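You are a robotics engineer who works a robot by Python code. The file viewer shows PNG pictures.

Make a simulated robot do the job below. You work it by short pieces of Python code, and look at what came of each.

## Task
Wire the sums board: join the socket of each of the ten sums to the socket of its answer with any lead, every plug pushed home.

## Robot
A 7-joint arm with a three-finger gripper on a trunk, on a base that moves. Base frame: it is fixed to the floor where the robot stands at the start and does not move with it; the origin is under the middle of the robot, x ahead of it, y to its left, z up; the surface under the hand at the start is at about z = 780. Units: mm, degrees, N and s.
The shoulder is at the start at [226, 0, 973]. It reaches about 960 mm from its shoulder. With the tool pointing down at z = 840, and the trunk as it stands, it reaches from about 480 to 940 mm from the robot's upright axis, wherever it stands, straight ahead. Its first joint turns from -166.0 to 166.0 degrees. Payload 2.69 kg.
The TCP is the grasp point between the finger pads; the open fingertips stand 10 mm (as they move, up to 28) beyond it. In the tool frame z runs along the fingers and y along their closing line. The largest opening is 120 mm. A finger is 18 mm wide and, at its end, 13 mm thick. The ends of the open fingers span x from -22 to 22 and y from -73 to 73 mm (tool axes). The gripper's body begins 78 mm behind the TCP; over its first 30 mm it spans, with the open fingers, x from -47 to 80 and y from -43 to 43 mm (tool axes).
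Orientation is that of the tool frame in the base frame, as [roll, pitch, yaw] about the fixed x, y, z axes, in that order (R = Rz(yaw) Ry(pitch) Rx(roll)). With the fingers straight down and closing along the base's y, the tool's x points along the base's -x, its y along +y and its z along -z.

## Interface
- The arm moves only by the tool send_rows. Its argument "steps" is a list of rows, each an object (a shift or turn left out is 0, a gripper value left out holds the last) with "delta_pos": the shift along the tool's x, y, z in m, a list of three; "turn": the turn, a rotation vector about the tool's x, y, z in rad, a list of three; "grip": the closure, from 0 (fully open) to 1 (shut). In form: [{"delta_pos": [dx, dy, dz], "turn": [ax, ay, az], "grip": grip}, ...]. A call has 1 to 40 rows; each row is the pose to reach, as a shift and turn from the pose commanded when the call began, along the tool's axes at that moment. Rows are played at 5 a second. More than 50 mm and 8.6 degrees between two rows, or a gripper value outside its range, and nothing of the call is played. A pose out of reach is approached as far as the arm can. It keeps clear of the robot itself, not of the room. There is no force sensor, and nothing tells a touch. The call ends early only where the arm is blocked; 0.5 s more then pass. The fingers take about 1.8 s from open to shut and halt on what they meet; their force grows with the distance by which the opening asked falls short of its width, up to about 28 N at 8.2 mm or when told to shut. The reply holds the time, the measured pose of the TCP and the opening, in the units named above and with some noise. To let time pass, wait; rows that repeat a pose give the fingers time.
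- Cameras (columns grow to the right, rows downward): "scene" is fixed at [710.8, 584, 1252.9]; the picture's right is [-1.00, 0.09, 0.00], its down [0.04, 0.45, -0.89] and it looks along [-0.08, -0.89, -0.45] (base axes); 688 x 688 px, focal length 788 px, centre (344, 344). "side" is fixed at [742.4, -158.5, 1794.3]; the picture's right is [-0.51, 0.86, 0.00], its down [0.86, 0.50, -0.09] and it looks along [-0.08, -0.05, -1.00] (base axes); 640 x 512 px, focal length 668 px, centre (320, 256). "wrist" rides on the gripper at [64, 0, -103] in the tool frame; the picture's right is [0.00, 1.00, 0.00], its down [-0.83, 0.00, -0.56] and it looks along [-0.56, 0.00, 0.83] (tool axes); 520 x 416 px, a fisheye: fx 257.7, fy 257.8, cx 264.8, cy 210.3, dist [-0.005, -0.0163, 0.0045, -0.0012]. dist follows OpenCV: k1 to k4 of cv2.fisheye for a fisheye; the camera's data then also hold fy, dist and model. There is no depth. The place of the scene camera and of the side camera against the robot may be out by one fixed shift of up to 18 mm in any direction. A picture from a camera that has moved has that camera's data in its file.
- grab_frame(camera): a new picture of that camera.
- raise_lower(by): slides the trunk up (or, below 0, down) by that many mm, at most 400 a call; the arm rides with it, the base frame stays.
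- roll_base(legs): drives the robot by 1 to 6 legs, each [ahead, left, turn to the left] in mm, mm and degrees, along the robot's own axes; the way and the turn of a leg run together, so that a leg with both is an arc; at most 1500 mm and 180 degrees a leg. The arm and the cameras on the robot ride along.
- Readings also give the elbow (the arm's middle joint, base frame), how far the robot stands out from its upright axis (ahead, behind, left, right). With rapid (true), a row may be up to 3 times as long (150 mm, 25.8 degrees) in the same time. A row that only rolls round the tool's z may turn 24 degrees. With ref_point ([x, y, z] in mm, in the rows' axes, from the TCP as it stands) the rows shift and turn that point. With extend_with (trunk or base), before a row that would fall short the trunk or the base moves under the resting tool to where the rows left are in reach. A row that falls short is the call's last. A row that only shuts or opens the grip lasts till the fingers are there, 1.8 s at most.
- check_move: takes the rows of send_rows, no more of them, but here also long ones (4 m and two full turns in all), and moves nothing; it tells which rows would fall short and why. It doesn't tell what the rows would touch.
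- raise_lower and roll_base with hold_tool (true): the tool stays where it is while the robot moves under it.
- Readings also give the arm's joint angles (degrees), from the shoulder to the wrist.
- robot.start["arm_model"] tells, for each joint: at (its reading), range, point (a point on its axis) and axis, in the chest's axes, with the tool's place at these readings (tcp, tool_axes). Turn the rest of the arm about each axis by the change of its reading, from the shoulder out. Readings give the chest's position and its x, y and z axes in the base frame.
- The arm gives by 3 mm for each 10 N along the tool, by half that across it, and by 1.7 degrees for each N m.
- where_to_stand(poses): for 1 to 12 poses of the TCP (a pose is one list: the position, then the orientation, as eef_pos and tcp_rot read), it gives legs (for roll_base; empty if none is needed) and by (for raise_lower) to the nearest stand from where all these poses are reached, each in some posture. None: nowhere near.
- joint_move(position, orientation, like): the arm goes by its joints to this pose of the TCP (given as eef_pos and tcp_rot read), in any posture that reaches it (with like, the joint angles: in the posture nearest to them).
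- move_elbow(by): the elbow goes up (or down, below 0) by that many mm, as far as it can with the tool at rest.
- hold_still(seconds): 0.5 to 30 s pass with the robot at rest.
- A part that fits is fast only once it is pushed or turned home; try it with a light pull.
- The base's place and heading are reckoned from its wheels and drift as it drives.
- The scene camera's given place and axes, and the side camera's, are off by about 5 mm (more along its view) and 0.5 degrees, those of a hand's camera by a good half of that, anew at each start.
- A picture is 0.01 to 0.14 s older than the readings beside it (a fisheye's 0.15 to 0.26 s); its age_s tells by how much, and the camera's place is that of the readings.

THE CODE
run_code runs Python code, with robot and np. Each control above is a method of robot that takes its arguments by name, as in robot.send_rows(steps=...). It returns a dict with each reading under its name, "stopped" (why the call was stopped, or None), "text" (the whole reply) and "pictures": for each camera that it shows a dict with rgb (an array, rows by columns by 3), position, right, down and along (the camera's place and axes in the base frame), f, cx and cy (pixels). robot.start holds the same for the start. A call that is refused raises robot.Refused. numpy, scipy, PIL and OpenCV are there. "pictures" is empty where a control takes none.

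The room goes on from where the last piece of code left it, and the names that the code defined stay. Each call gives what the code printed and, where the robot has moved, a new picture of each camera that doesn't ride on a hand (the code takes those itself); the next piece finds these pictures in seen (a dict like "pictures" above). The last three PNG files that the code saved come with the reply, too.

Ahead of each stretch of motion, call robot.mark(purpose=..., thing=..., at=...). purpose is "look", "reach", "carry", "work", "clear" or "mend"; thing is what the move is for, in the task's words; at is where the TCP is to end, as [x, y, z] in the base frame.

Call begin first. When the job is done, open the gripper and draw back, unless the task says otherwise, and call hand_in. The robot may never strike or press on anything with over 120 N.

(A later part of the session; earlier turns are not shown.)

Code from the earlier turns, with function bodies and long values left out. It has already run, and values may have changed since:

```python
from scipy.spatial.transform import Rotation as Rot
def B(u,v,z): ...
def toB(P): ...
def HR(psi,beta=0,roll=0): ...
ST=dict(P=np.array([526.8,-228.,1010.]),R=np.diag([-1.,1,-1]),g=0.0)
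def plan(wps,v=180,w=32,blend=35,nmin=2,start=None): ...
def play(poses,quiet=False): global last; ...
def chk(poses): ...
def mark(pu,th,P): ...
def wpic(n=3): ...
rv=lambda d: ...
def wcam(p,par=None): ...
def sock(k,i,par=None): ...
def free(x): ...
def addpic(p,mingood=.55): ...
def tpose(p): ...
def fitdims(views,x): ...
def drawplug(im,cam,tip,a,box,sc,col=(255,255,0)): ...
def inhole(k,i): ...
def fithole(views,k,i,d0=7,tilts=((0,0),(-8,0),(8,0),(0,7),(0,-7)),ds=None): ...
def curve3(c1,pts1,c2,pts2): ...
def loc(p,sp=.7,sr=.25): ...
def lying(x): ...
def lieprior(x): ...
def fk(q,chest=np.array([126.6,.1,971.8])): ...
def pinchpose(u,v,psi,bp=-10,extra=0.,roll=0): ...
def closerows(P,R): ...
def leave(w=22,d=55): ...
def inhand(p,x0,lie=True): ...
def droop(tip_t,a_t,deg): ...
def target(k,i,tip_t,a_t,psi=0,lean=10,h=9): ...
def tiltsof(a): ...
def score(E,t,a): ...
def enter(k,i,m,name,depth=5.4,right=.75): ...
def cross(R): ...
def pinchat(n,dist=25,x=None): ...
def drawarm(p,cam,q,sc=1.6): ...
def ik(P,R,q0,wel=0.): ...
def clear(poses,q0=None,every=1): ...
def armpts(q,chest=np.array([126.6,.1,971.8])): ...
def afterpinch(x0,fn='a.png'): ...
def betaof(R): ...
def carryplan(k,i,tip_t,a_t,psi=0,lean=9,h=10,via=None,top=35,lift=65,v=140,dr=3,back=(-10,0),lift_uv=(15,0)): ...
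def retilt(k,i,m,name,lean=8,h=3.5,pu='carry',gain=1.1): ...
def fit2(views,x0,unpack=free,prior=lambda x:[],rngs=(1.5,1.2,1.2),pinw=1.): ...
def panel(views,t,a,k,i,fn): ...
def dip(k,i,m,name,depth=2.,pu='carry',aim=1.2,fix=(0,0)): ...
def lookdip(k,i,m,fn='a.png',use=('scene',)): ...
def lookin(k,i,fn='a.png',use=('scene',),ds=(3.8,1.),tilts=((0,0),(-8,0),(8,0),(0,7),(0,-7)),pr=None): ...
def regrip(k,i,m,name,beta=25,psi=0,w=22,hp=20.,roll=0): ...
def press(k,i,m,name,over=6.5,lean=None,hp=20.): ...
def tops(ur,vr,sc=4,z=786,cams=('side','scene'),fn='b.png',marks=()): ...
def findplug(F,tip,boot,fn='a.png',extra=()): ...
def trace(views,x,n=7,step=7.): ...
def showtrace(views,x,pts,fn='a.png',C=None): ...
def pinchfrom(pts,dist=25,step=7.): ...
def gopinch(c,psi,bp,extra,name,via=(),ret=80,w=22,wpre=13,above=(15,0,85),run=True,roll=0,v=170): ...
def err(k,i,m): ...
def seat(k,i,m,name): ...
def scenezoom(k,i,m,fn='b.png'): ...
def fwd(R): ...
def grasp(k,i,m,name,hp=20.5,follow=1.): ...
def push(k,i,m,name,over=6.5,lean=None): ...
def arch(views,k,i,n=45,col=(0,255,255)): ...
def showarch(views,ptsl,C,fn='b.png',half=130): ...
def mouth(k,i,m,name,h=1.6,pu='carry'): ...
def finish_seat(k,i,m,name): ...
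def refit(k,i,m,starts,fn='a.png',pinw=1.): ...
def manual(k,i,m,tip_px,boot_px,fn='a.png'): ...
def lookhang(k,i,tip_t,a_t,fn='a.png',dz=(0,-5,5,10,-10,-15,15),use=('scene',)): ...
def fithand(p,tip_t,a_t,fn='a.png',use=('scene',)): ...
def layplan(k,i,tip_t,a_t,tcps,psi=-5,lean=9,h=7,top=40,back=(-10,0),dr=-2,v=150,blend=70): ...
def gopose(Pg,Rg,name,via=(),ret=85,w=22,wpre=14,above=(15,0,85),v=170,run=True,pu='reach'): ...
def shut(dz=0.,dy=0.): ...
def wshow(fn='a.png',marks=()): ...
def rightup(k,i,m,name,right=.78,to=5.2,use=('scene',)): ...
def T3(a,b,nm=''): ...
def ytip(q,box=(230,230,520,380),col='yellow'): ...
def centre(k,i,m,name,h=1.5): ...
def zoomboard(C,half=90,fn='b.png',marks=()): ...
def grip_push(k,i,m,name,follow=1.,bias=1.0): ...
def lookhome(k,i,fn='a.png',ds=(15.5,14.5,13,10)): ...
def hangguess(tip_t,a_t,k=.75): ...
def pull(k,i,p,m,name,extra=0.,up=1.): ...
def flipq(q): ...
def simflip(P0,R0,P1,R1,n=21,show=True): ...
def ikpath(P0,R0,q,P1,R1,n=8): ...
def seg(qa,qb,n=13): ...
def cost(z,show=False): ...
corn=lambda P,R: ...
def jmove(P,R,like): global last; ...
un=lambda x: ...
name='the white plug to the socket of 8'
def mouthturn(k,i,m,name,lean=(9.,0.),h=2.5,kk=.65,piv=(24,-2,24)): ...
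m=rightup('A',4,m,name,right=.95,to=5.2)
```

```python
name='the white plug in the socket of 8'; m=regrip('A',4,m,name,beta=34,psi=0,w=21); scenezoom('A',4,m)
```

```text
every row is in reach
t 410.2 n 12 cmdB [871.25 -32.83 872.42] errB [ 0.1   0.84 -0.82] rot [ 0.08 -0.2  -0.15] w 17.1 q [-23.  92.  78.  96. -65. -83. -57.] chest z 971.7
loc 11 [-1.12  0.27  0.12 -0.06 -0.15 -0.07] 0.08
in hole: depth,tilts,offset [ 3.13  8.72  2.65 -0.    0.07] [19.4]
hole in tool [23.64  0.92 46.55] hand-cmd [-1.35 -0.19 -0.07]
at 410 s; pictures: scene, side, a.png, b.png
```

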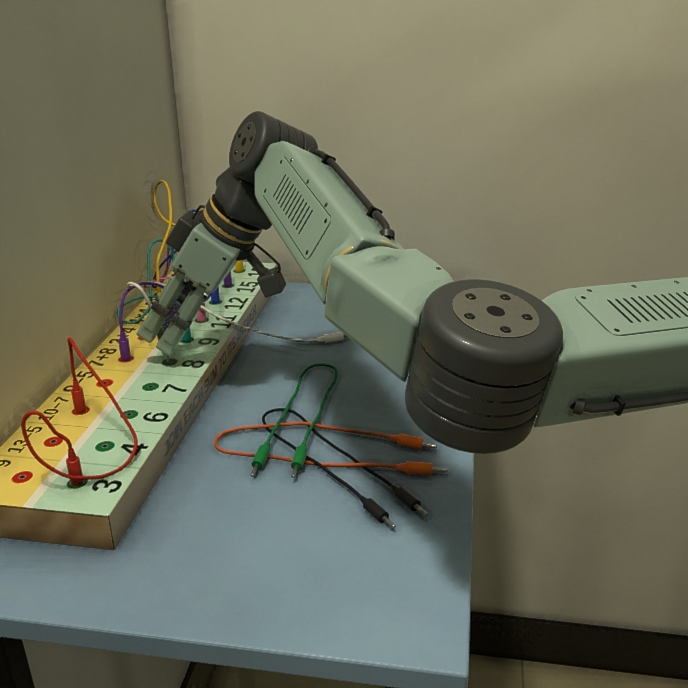

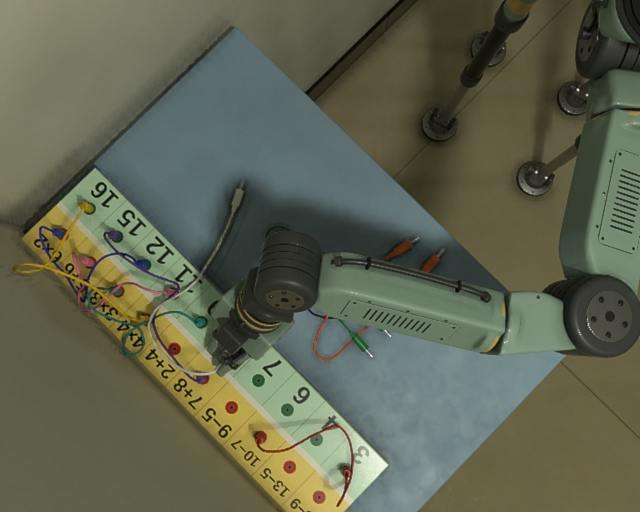

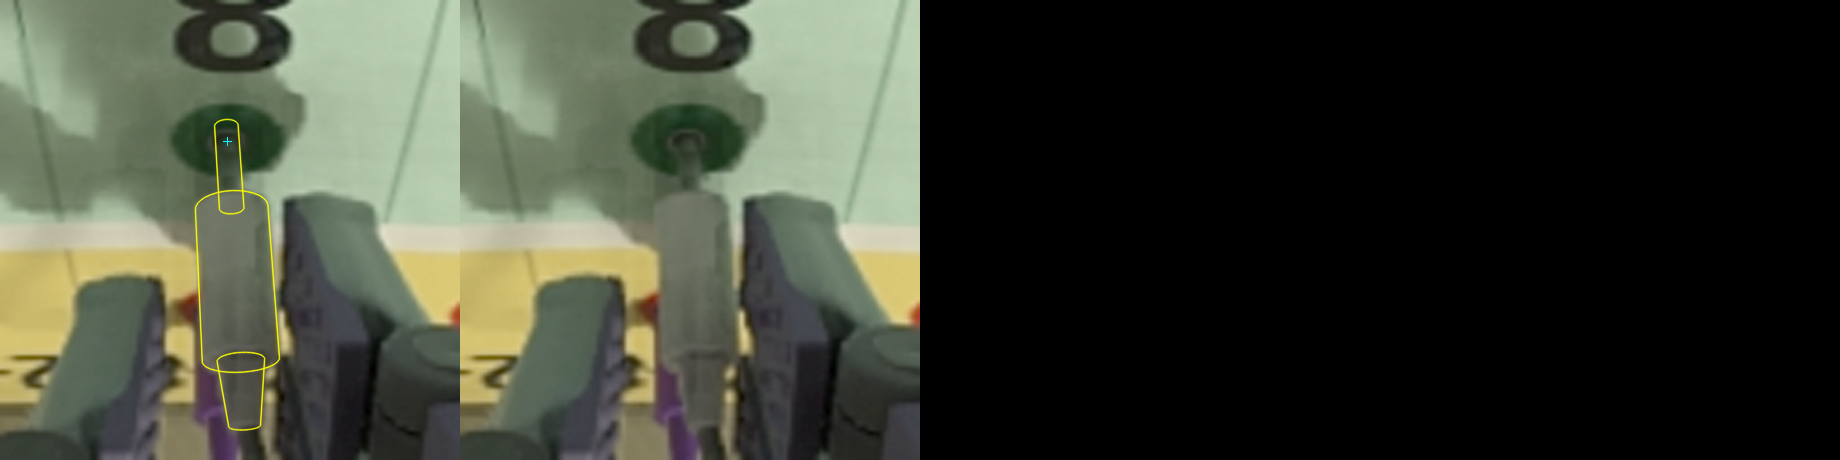

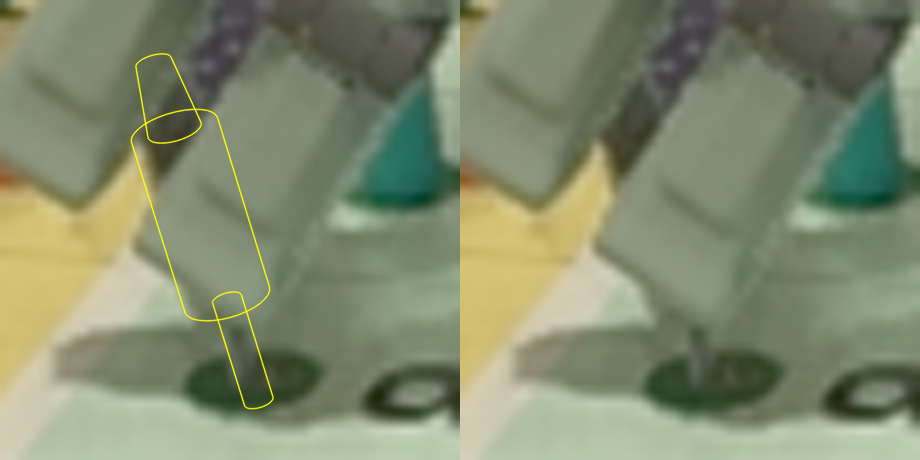

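```python
m,p,x=grip_push('A',4,m,name)
```

```text
shift [6.37 0.88 0.19]
t 411.7 n 4 cmdB [877.63 -31.95 872.61] errB [0.81 0.14 0.19] rot [-0.08 -0.1   0.04] w 11.5 q [-23.  92.  78.  94. -65. -83. -56.] chest z 971.7
loc 11 [-0.26  1.39  0.71 -0.04 -0.18 -0.05] 0.05
in hole: depth,tilts,offset [ 3.09  9.07  2.29  0.03 -0.01] [19.7]
hole in tool [30.   -1.32 43.67] hand-cmd [-0.8   1.19  0.96]
axis x at z=26,19 and body top 13.3 6.7 [ 4.   0.1 16.1]
lean 9.06318027923253 side 2.2616422614164837
NOT PUSHED
at 412 s; pictures: scene, side, a.png
```

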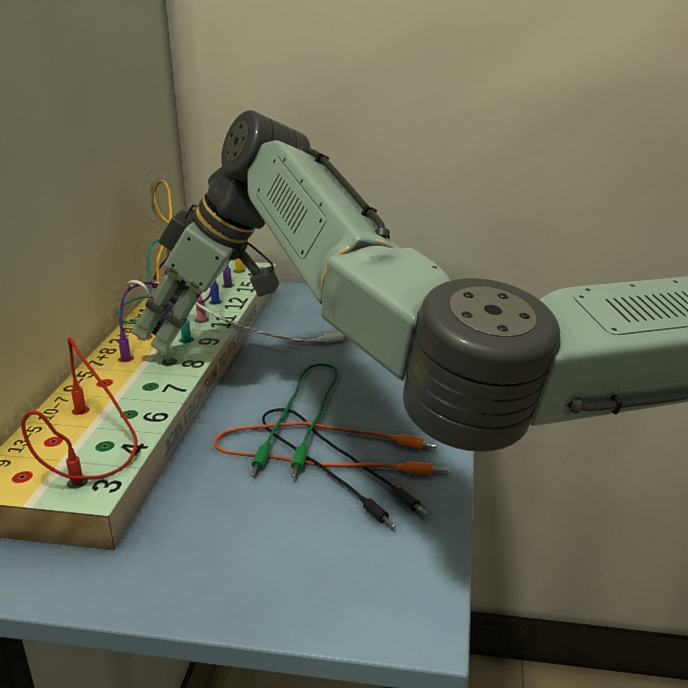

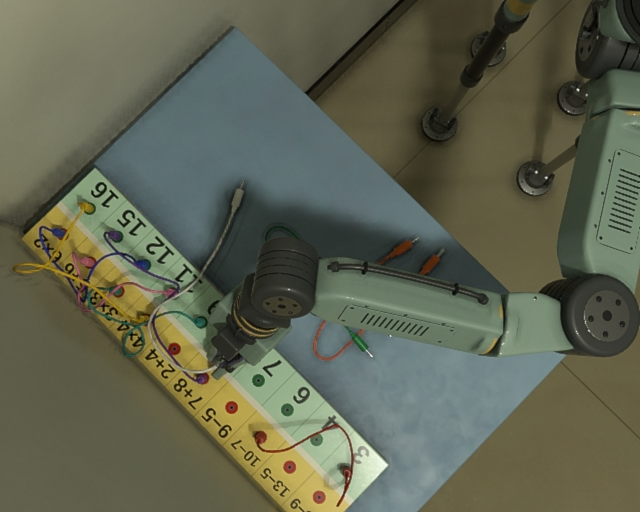

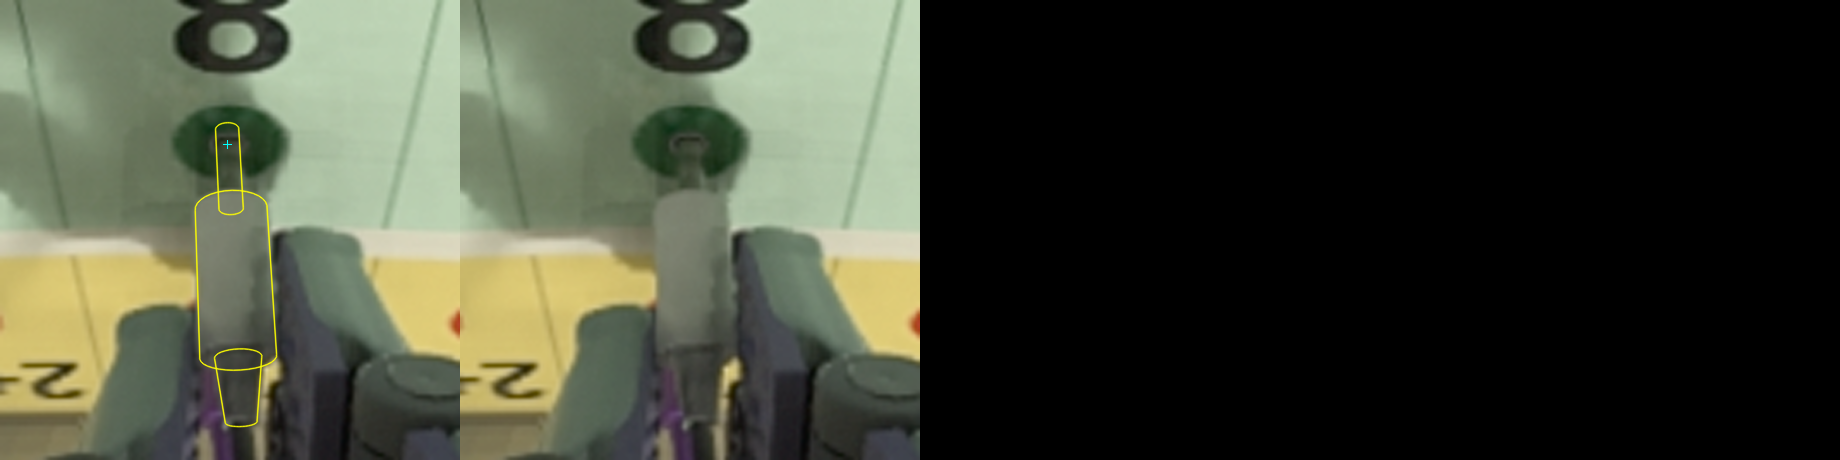

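```python
p,x=push('A',4,m,name,lean=9.3)
```

```text
lean 9.3 gap 12.1
t 413.4 n 8 cmdB [870.94 -32.66 853.29] errB [-0.94  0.33  6.61] rot [ 0.29 -0.3  -0.13] w 11.5 q [-27.  90.  82. 104. -53. -78. -64.] chest z 974.9
loc 8 [-0.39  1.39  2.68  0.13 -0.02  0.03] 0.12
hand vs cmd [-1.61  1.42  6.8 ] hole in tool [21.91 -1.11 33.68]
GAP 0.2 [0.19 0.58] 12.7
at 413 s; pictures: scene, side, a.png
```

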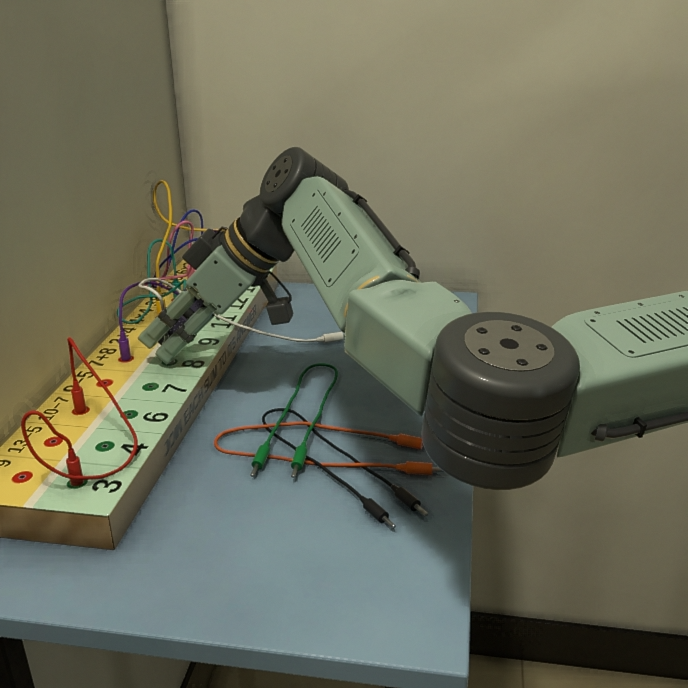

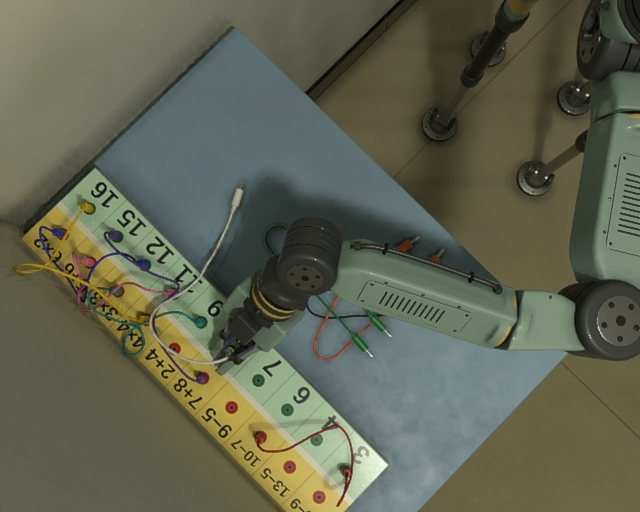

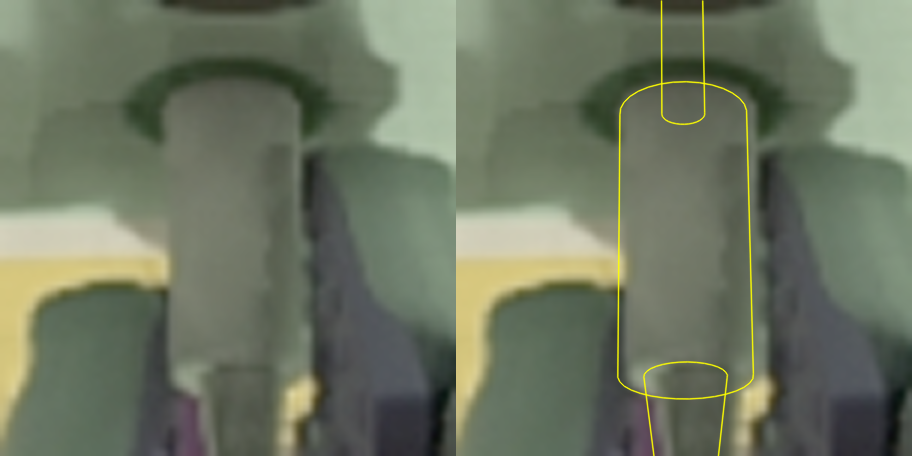

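```python
p,x=pull('A',4,p,m,name,extra=.8,up=1.3)
F=tops((640,900),(-300,-60),sc=3,fn='c.png')
```

```text
t 414.5 n 5 cmdB [869.71 -32.44 860.16] errB [ 0.61  0.08 -0.16] rot [ 0.36 -0.    0.04] w 11.5 q [-26.  90.  81. 103. -53. -78. -64.] chest z 973.4
loc 9 [ 0.18  1.19 -0.03  0.07 -0.29 -0.  ] 0.08
hand vs cmd [-0.24  1.18 -0.13] hole in tool [22.   -1.12 33.5 ]
GAP 0.22 [0.24 0.52] 13.2
at 415 s; pictures: scene, side, a.png, c.png
```

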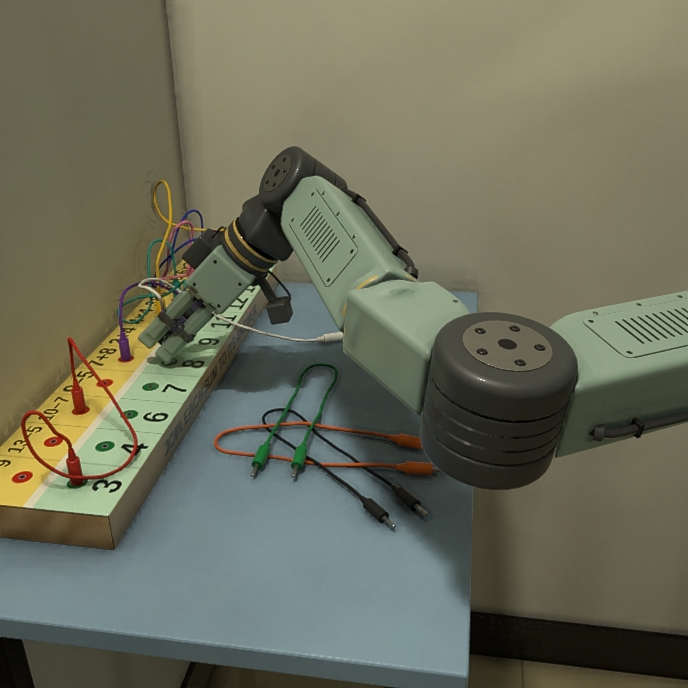

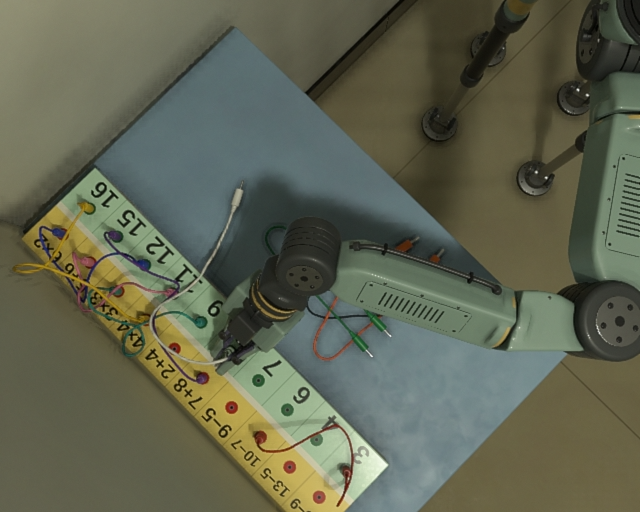

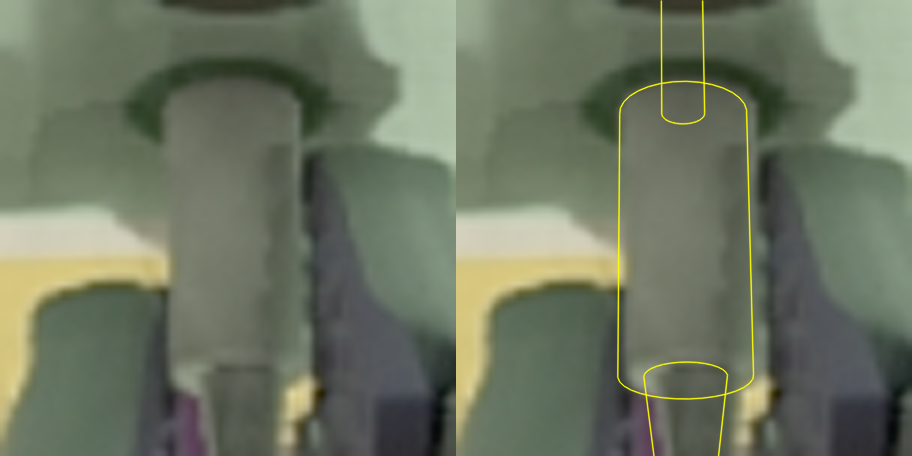

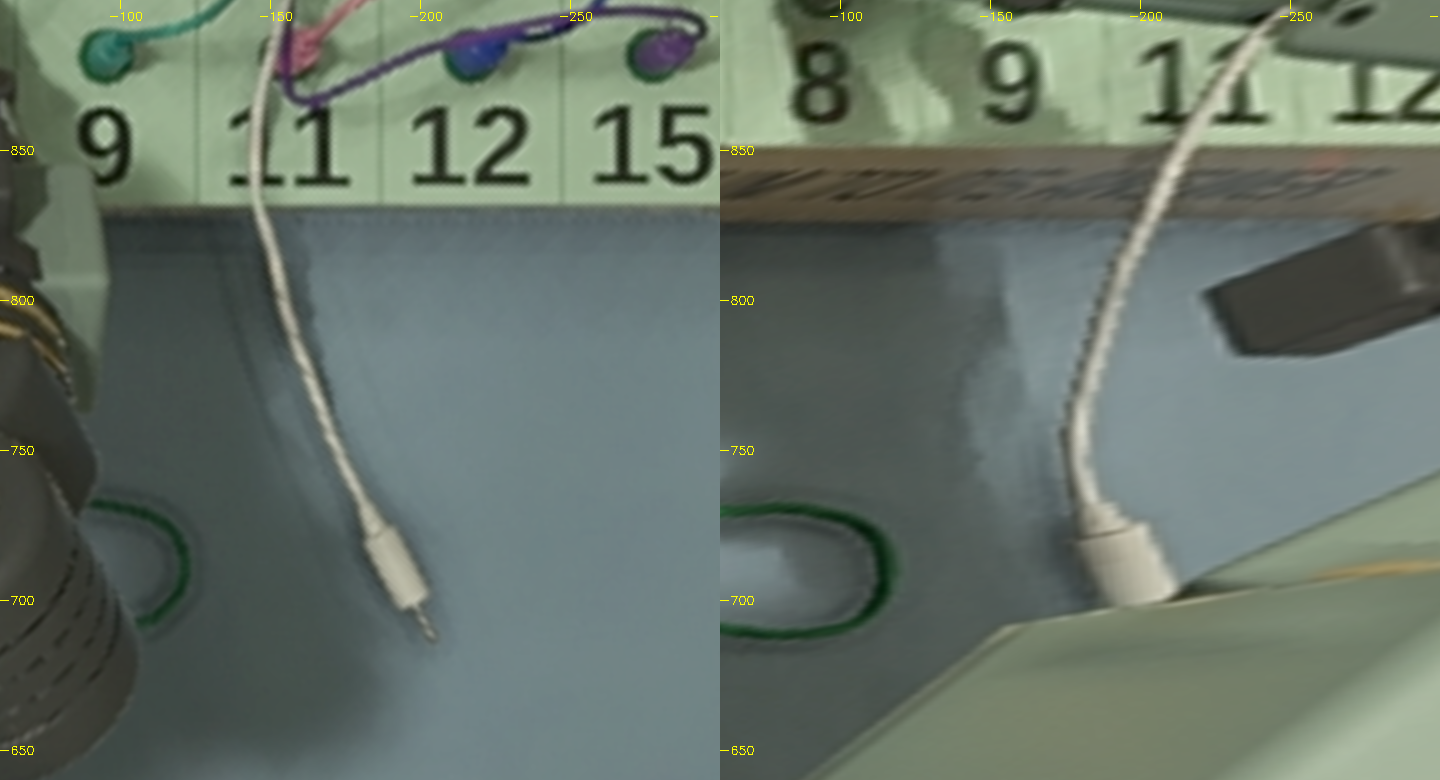

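```python
x,views=findplug(F,(686,-205),(731,-181)); pts=trace(views,x,7); showtrace(views,x,pts); print(toB(pts)); c,psi,sl=pinchfrom(pts); print(c,psi,sl)
```

```text
plug [ 686.66 -205.6   785.24   30.01    5.65] 0.1 [31.8, 16.8]
[[730.6, -180.2, 9.1], [737.1, -178.0, 7.5], [743.3, -174.8, 7.9], [749.6, -172.0, 9.0], [755.6, -168.9, 10.8], [761.9, -166.4, 12.5], [767.9, -163.7, 15.0], [773.9, -161.0, 17.4]]
[[ 730.61 -180.22  790.26]
 [ 737.05 -178.    788.64]
 [ 743.27 -174.8   789.04]
 [ 749.57 -171.95  790.13]
 [ 755.59 -168.85  791.9 ]
 [ 761.9  -166.38  793.66]
 [ 767.88 -163.67  796.08]
 [ 773.86 -160.96  798.51]]
[ 753.01 -170.18  791.14] 24.665812907960106 12.230372805842531
at 415 s; pictures: a.png
```

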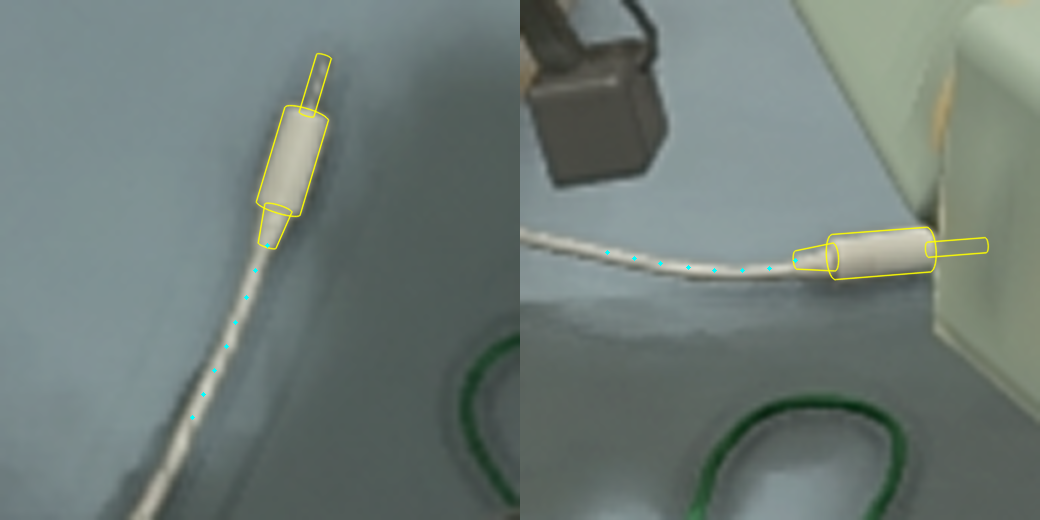

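```python
name='the second white plug'
Rg=HR(psi,2); Pg=B(c[0],c[1],790)-Rg@[0,0,19]
gopose(Pg,Rg,name,via=[(770,-90,935)],ret=90,wpre=16,above=(-5,0,80))
p=wshow(marks=pts); addpic(p); loc(p,2.5,.4); Pm,Rm=tpose(p); print('hand-cmd',toB(Pm-ST['P'])); print(((pts-Pm)@Rm)[1:7])
```

```text
18 every row is in reach
clearance {'side': (176, 'hand'), 'back': (78, 'hand'), 'table': (1, 'hand')} q end [  -3.   88.   77.   85.  -85. -103.  -91.] ik err 0.0
t 419.0 n 18 cmdB [ 752.4  -170.46  808.99] errB [ 0.16 -1.73 -0.29] rot [ 0.14  0.17 -0.06] w 16.5 q [ -4.  93.  84.  84. -91. -97. -91.] chest z 974.7
hand-cmd [ 0.43 -1.48  0.  ]
[[ 17.54   1.02  19.78]
 [ 10.55   1.33  19.62]
 [  3.6    1.29  18.76]
 [ -3.22   1.6   17.22]
 [-10.04   1.21  15.68]
 [-16.68   1.19  13.47]]
at 419 s; pictures: scene, side, a.png
```

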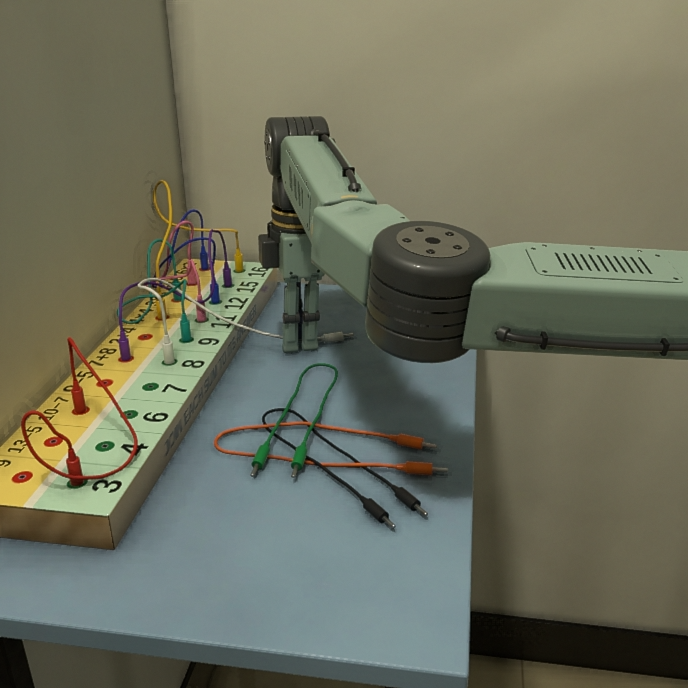

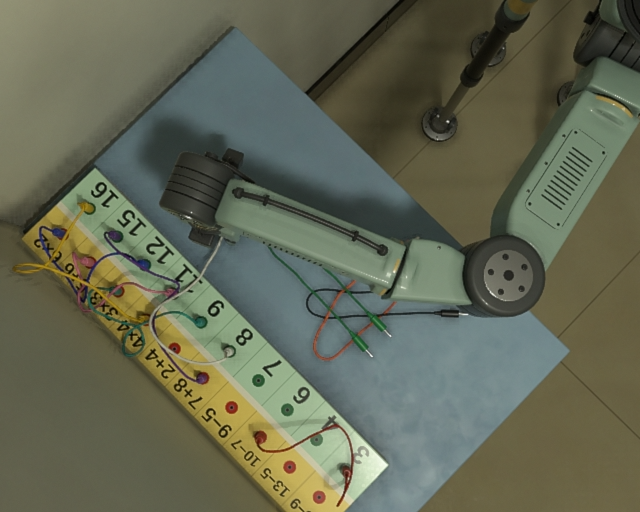

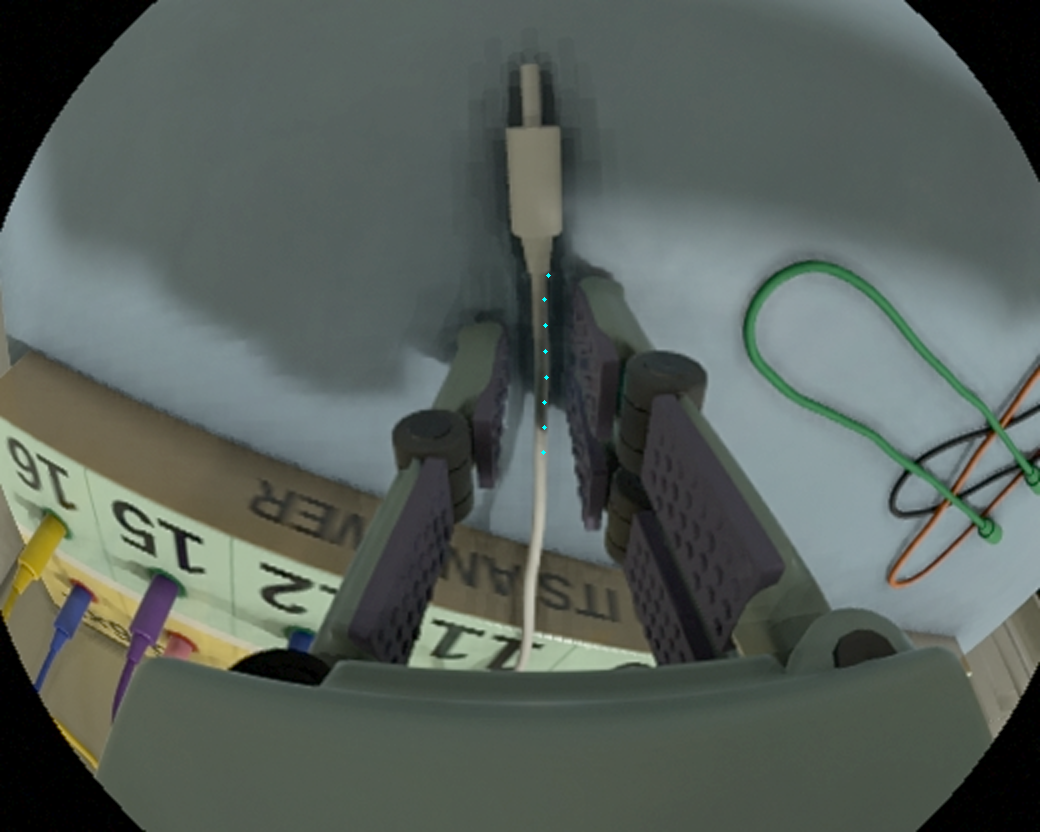

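```python
shut(-1.2,0)
p=wpic(2); cw=wcam(p); Pm,Rm=tpose(p); t0,a0=lying(x); tip_t,a_t=fithand(p,(t0-Pm)@Rm,a0@Rm); tg,ag=hangguess(tip_t,a_t,.8); print(tg,ag)
ps,tip2,a2=carryplan('S',1,tg,ag,psi=0,top=90,lean=9,h=9,dr=5,via=[(790,-90,985),(870,60,985)],lift=110,lift_uv=(25,15),back=(-10,0))
zoomboard(sock('S',1)+B(-30,-30,30),110,fn='b.png')
```

```text
t 420.1 n 4 cmdB [ 752.4  -170.46  807.79] errB [ 0.05 -0.1   0.51] rot [ 0.14  0.17 -0.06] w 1.8 q [ -4.  93.  84.  85. -91. -97. -91.] chest z 974.7
loc 1 [ 0.08 -0.1   0.35 -0.03 -0.04 -0.  ] 0.0
wrist [75.96 -3.46 18.91  0.04 -0.1 ] 34.2
stereo [75.31 -3.41 17.66  0.04  0.04] [40.1, 30.3]
[75.31 -8.15 17.66] [-0.99  0.12  0.04]
beta 78 rows 28 every row is in reach
clearance {'side': (176, 'hand'), 'back': (27, 'hand'), 'table': (10, 'hand')} q end [-49.  81.  86. 108. -15. -48. -63.] ik err 0.0
at 420 s; pictures: scene, side, a.png, b.png
```

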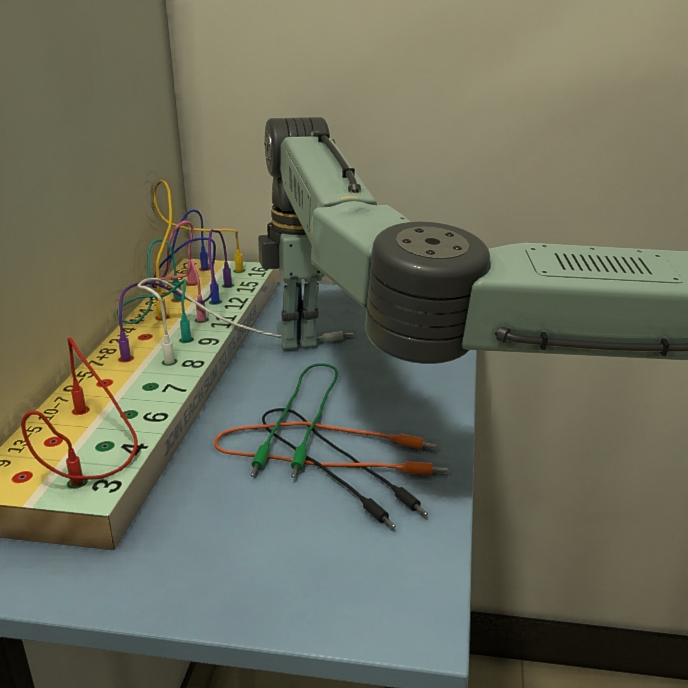

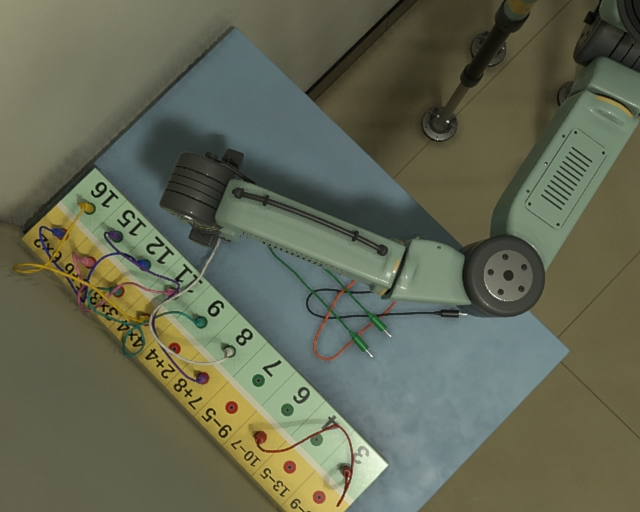

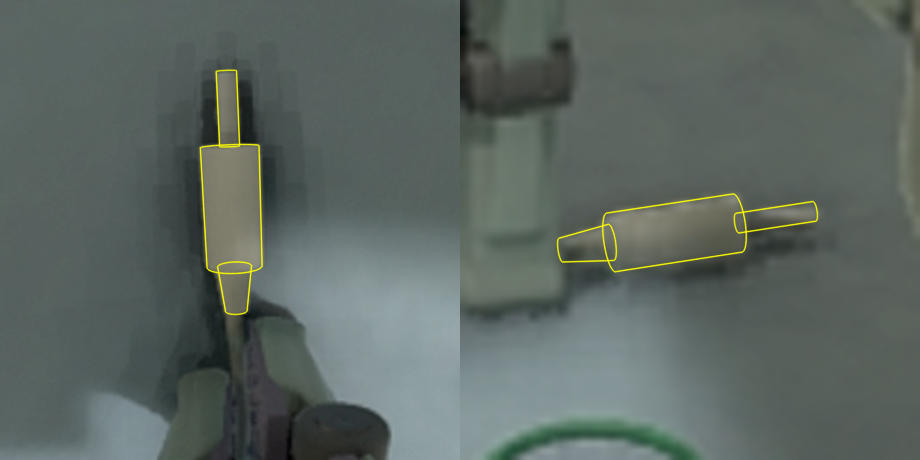

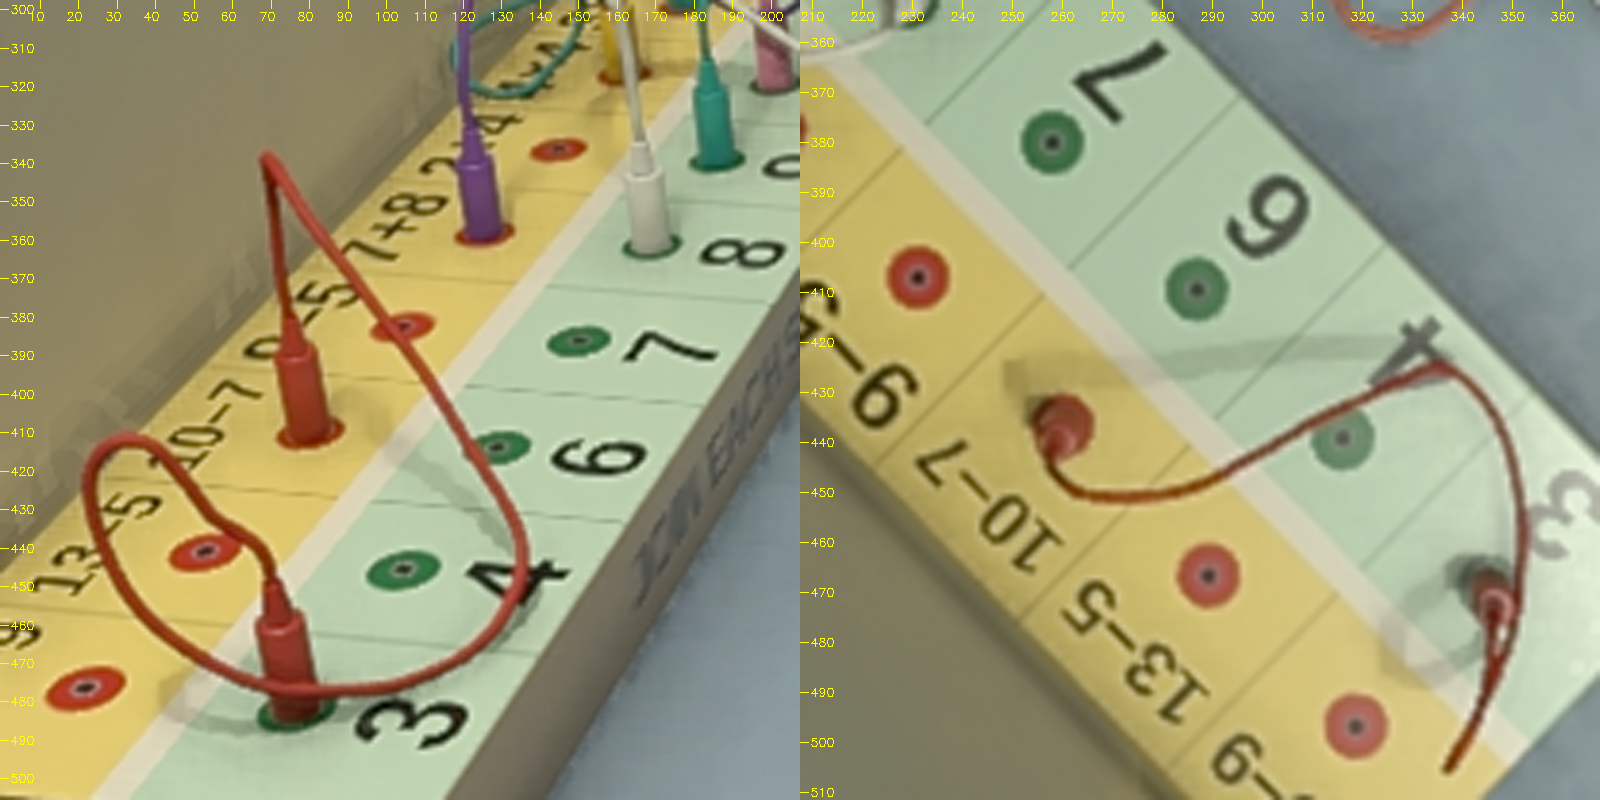

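```python
name='the second white plug to the socket of 13-5'
ps,tip2,a2=carryplan('S',1,tg,ag,psi=0,top=80,lean=10,h=10,dr=11,via=[(815,-110,1010),(895,10,1070),(925,115,1000)],lift=110,lift_uv=(30,15),back=(-3,0),v=160)
t_=chk(ps)
if t_.startswith('every'):
    mark('carry',name,ps[-1][0]); play(ps); m=lookhang('S',1,tip2,a2)
```

```text
beta 71 rows 28 every row is in reach
clearance {'side': (177, 'hand'), 'back': (11, 'hand'), 'table': (12, 'hand')} q end [-47.  84.  84. 106. -28. -51. -56.] ik err 0.0
t 426.1 n 28 cmdB [926.37 143.03 911.48] errB [ 0.27  0.61 -0.98] rot [-0.12  0.01  0.02] w 1.8 q [-47.  79.  79. 105. -28. -53. -50.] chest z 973.6
loc 5 [ 0.27  0.46 -1.11 -0.03  0.   -0.12] 0.09
wrist only [-0.25  1.76  9.32] [14.04 -1.33] 23.4
stereo     [1.91 1.74 8.85] [11.13 -1.78] [30.9, 30.6] [ 0.34  0.02 -0.03  0.23 -0.25  0.49]
rigid      [ 0.29 -0.19  8.43] [9.97 0.18]
in tool [74.32 -6.16 30.88] [-0.99  0.09 -0.13] hand-cmd [ 0.23  0.1  -1.57]
at 426 s; pictures: scene, side, a.png
```

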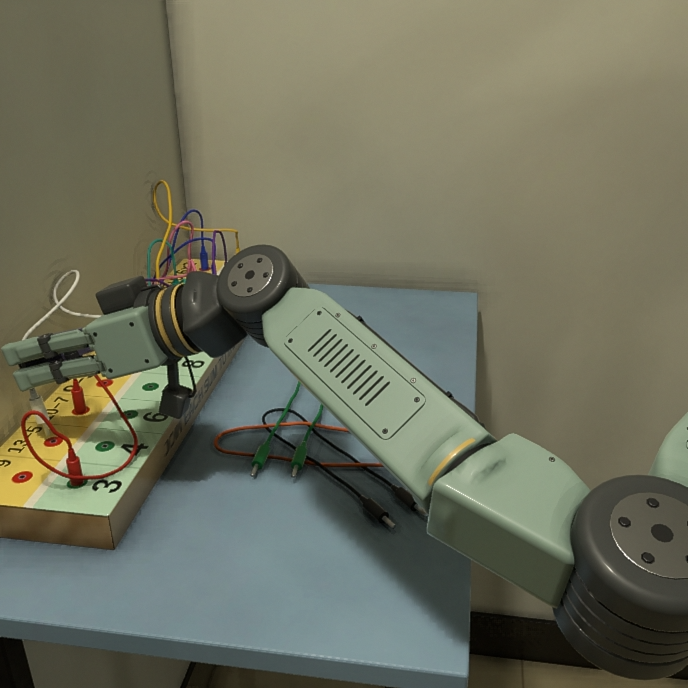

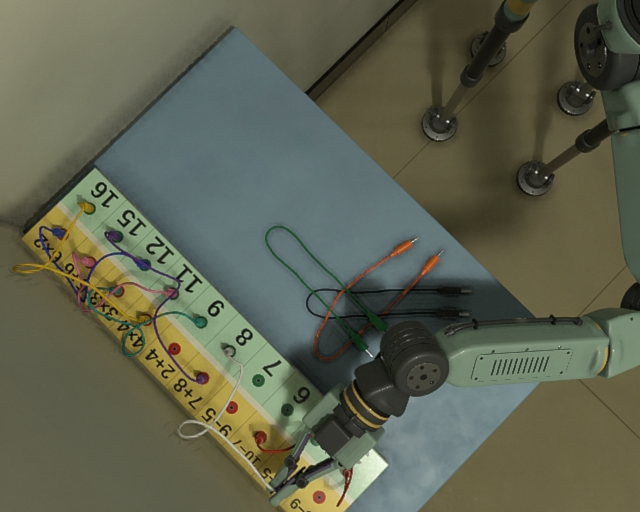

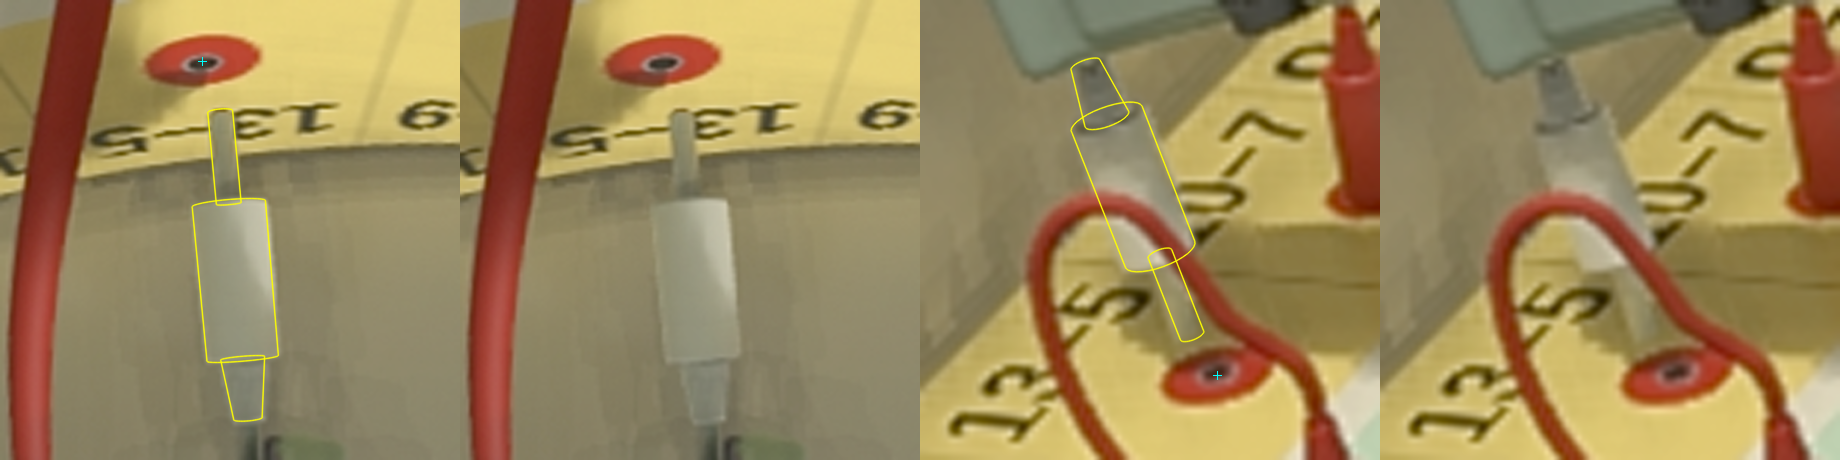

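```python
m=mouth('S',1,m,name,h=2.2); e=err('S',1,m); print(e)
```

```text
t 427.3 n 4 cmdB [924.17 141.34 904.82] errB [ 0.35  0.52 -0.52] rot [-0.08  0.1   0.02] w 1.8 q [-47.  79.  80. 106. -27. -53. -50.] chest z 970.4
loc 6 [-0.18  1.14 -0.7  -0.02  0.01 -0.04] 0.08
wrist only [-0.82  0.99  3.05] [ 8.43 -1.59] 26.3
stereo     [-0.32  0.86  2.73] [10.12 -1.85] [36.8, 30.6] [ 0.4   0.08 -0.01  0.19 -0.45  0.22]
rigid      [-0.88  0.77  2.82] [11.21 -1.8 ]
in tool [74.24 -6.06 31.44] [-0.99  0.09 -0.15] hand-cmd [-0.24  0.79 -0.94]
[-0.11  0.82  2.73]
at 428 s; pictures: scene, side, a.png
```

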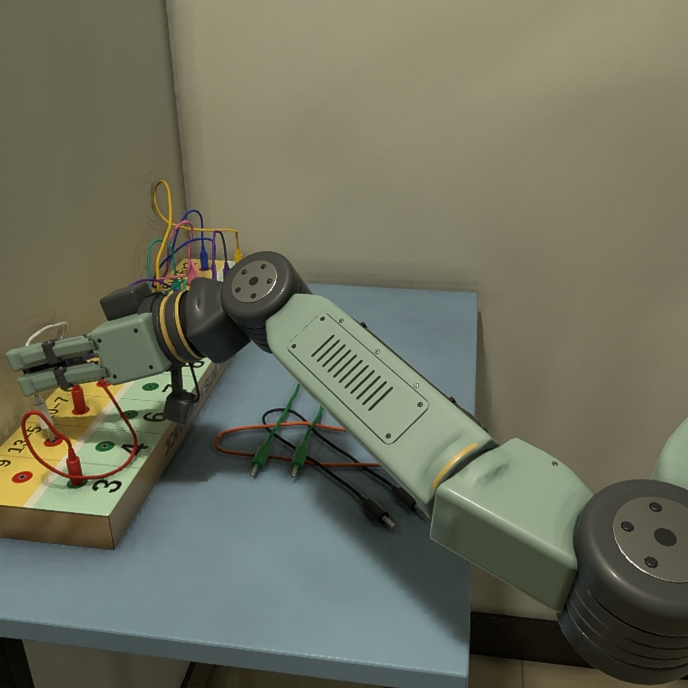

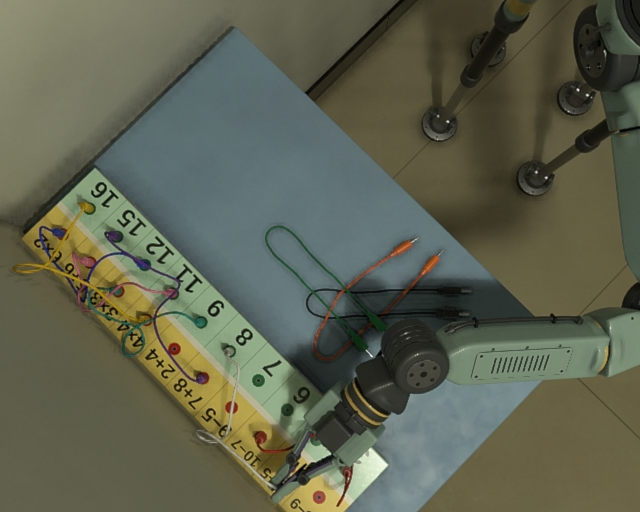

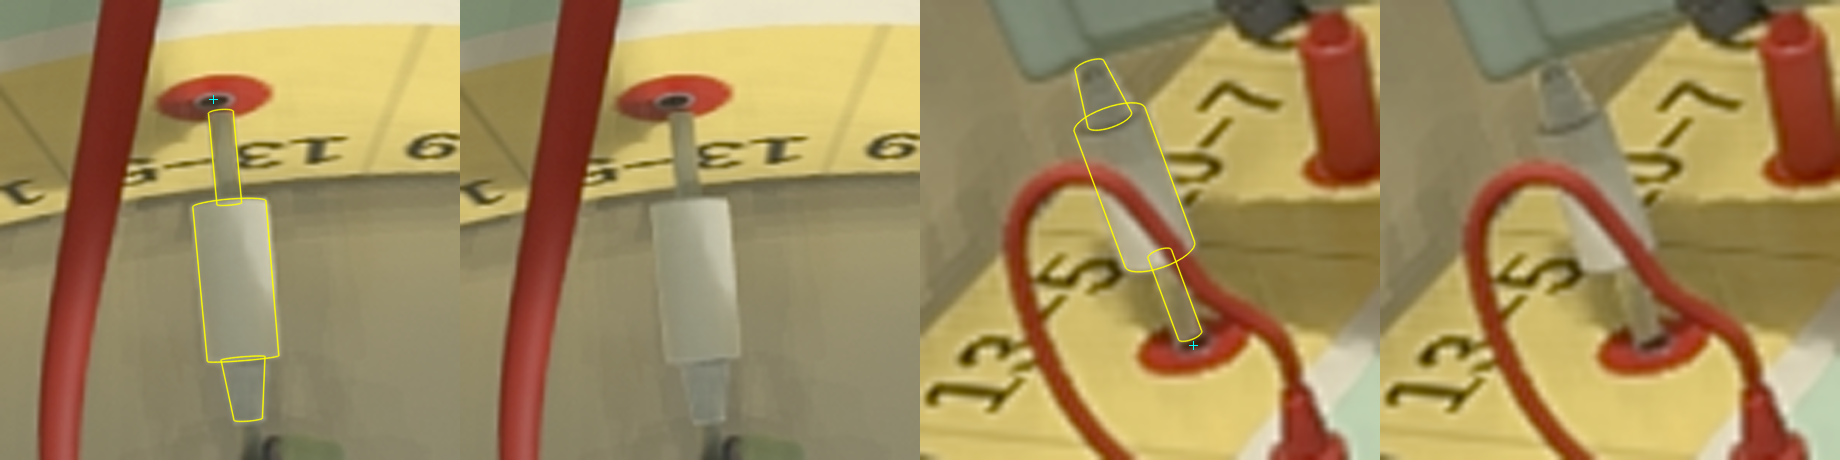

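```python
m=dip('S',1,m,name,depth=2.3,fix=(-.4,0))
if m['x'][0]>1.1 and np.hypot(*m['x'][3:5])<1.2: m=rightup('S',1,m,name)
else: print('NOT IN')
```

```text
t 429.0 n 4 cmdB [923.41 140.6  899.79] errB [ 0.67 -0.61 -0.29] rot [-0.09 -0.    0.11] w 1.8 q [-47.  78.  80. 106. -26. -53. -51.] chest z 970.4
loc 6 [ 0.52  0.16 -0.68  0.03 -0.02 -0.09] 0.08
tip [-11.25   0.1   -1.38] lean [14.34 -2.19] at the surface [-10.9    0.05] [19.2, 10.5]
NOT IN
at 429 s; pictures: scene, side, a.png
```

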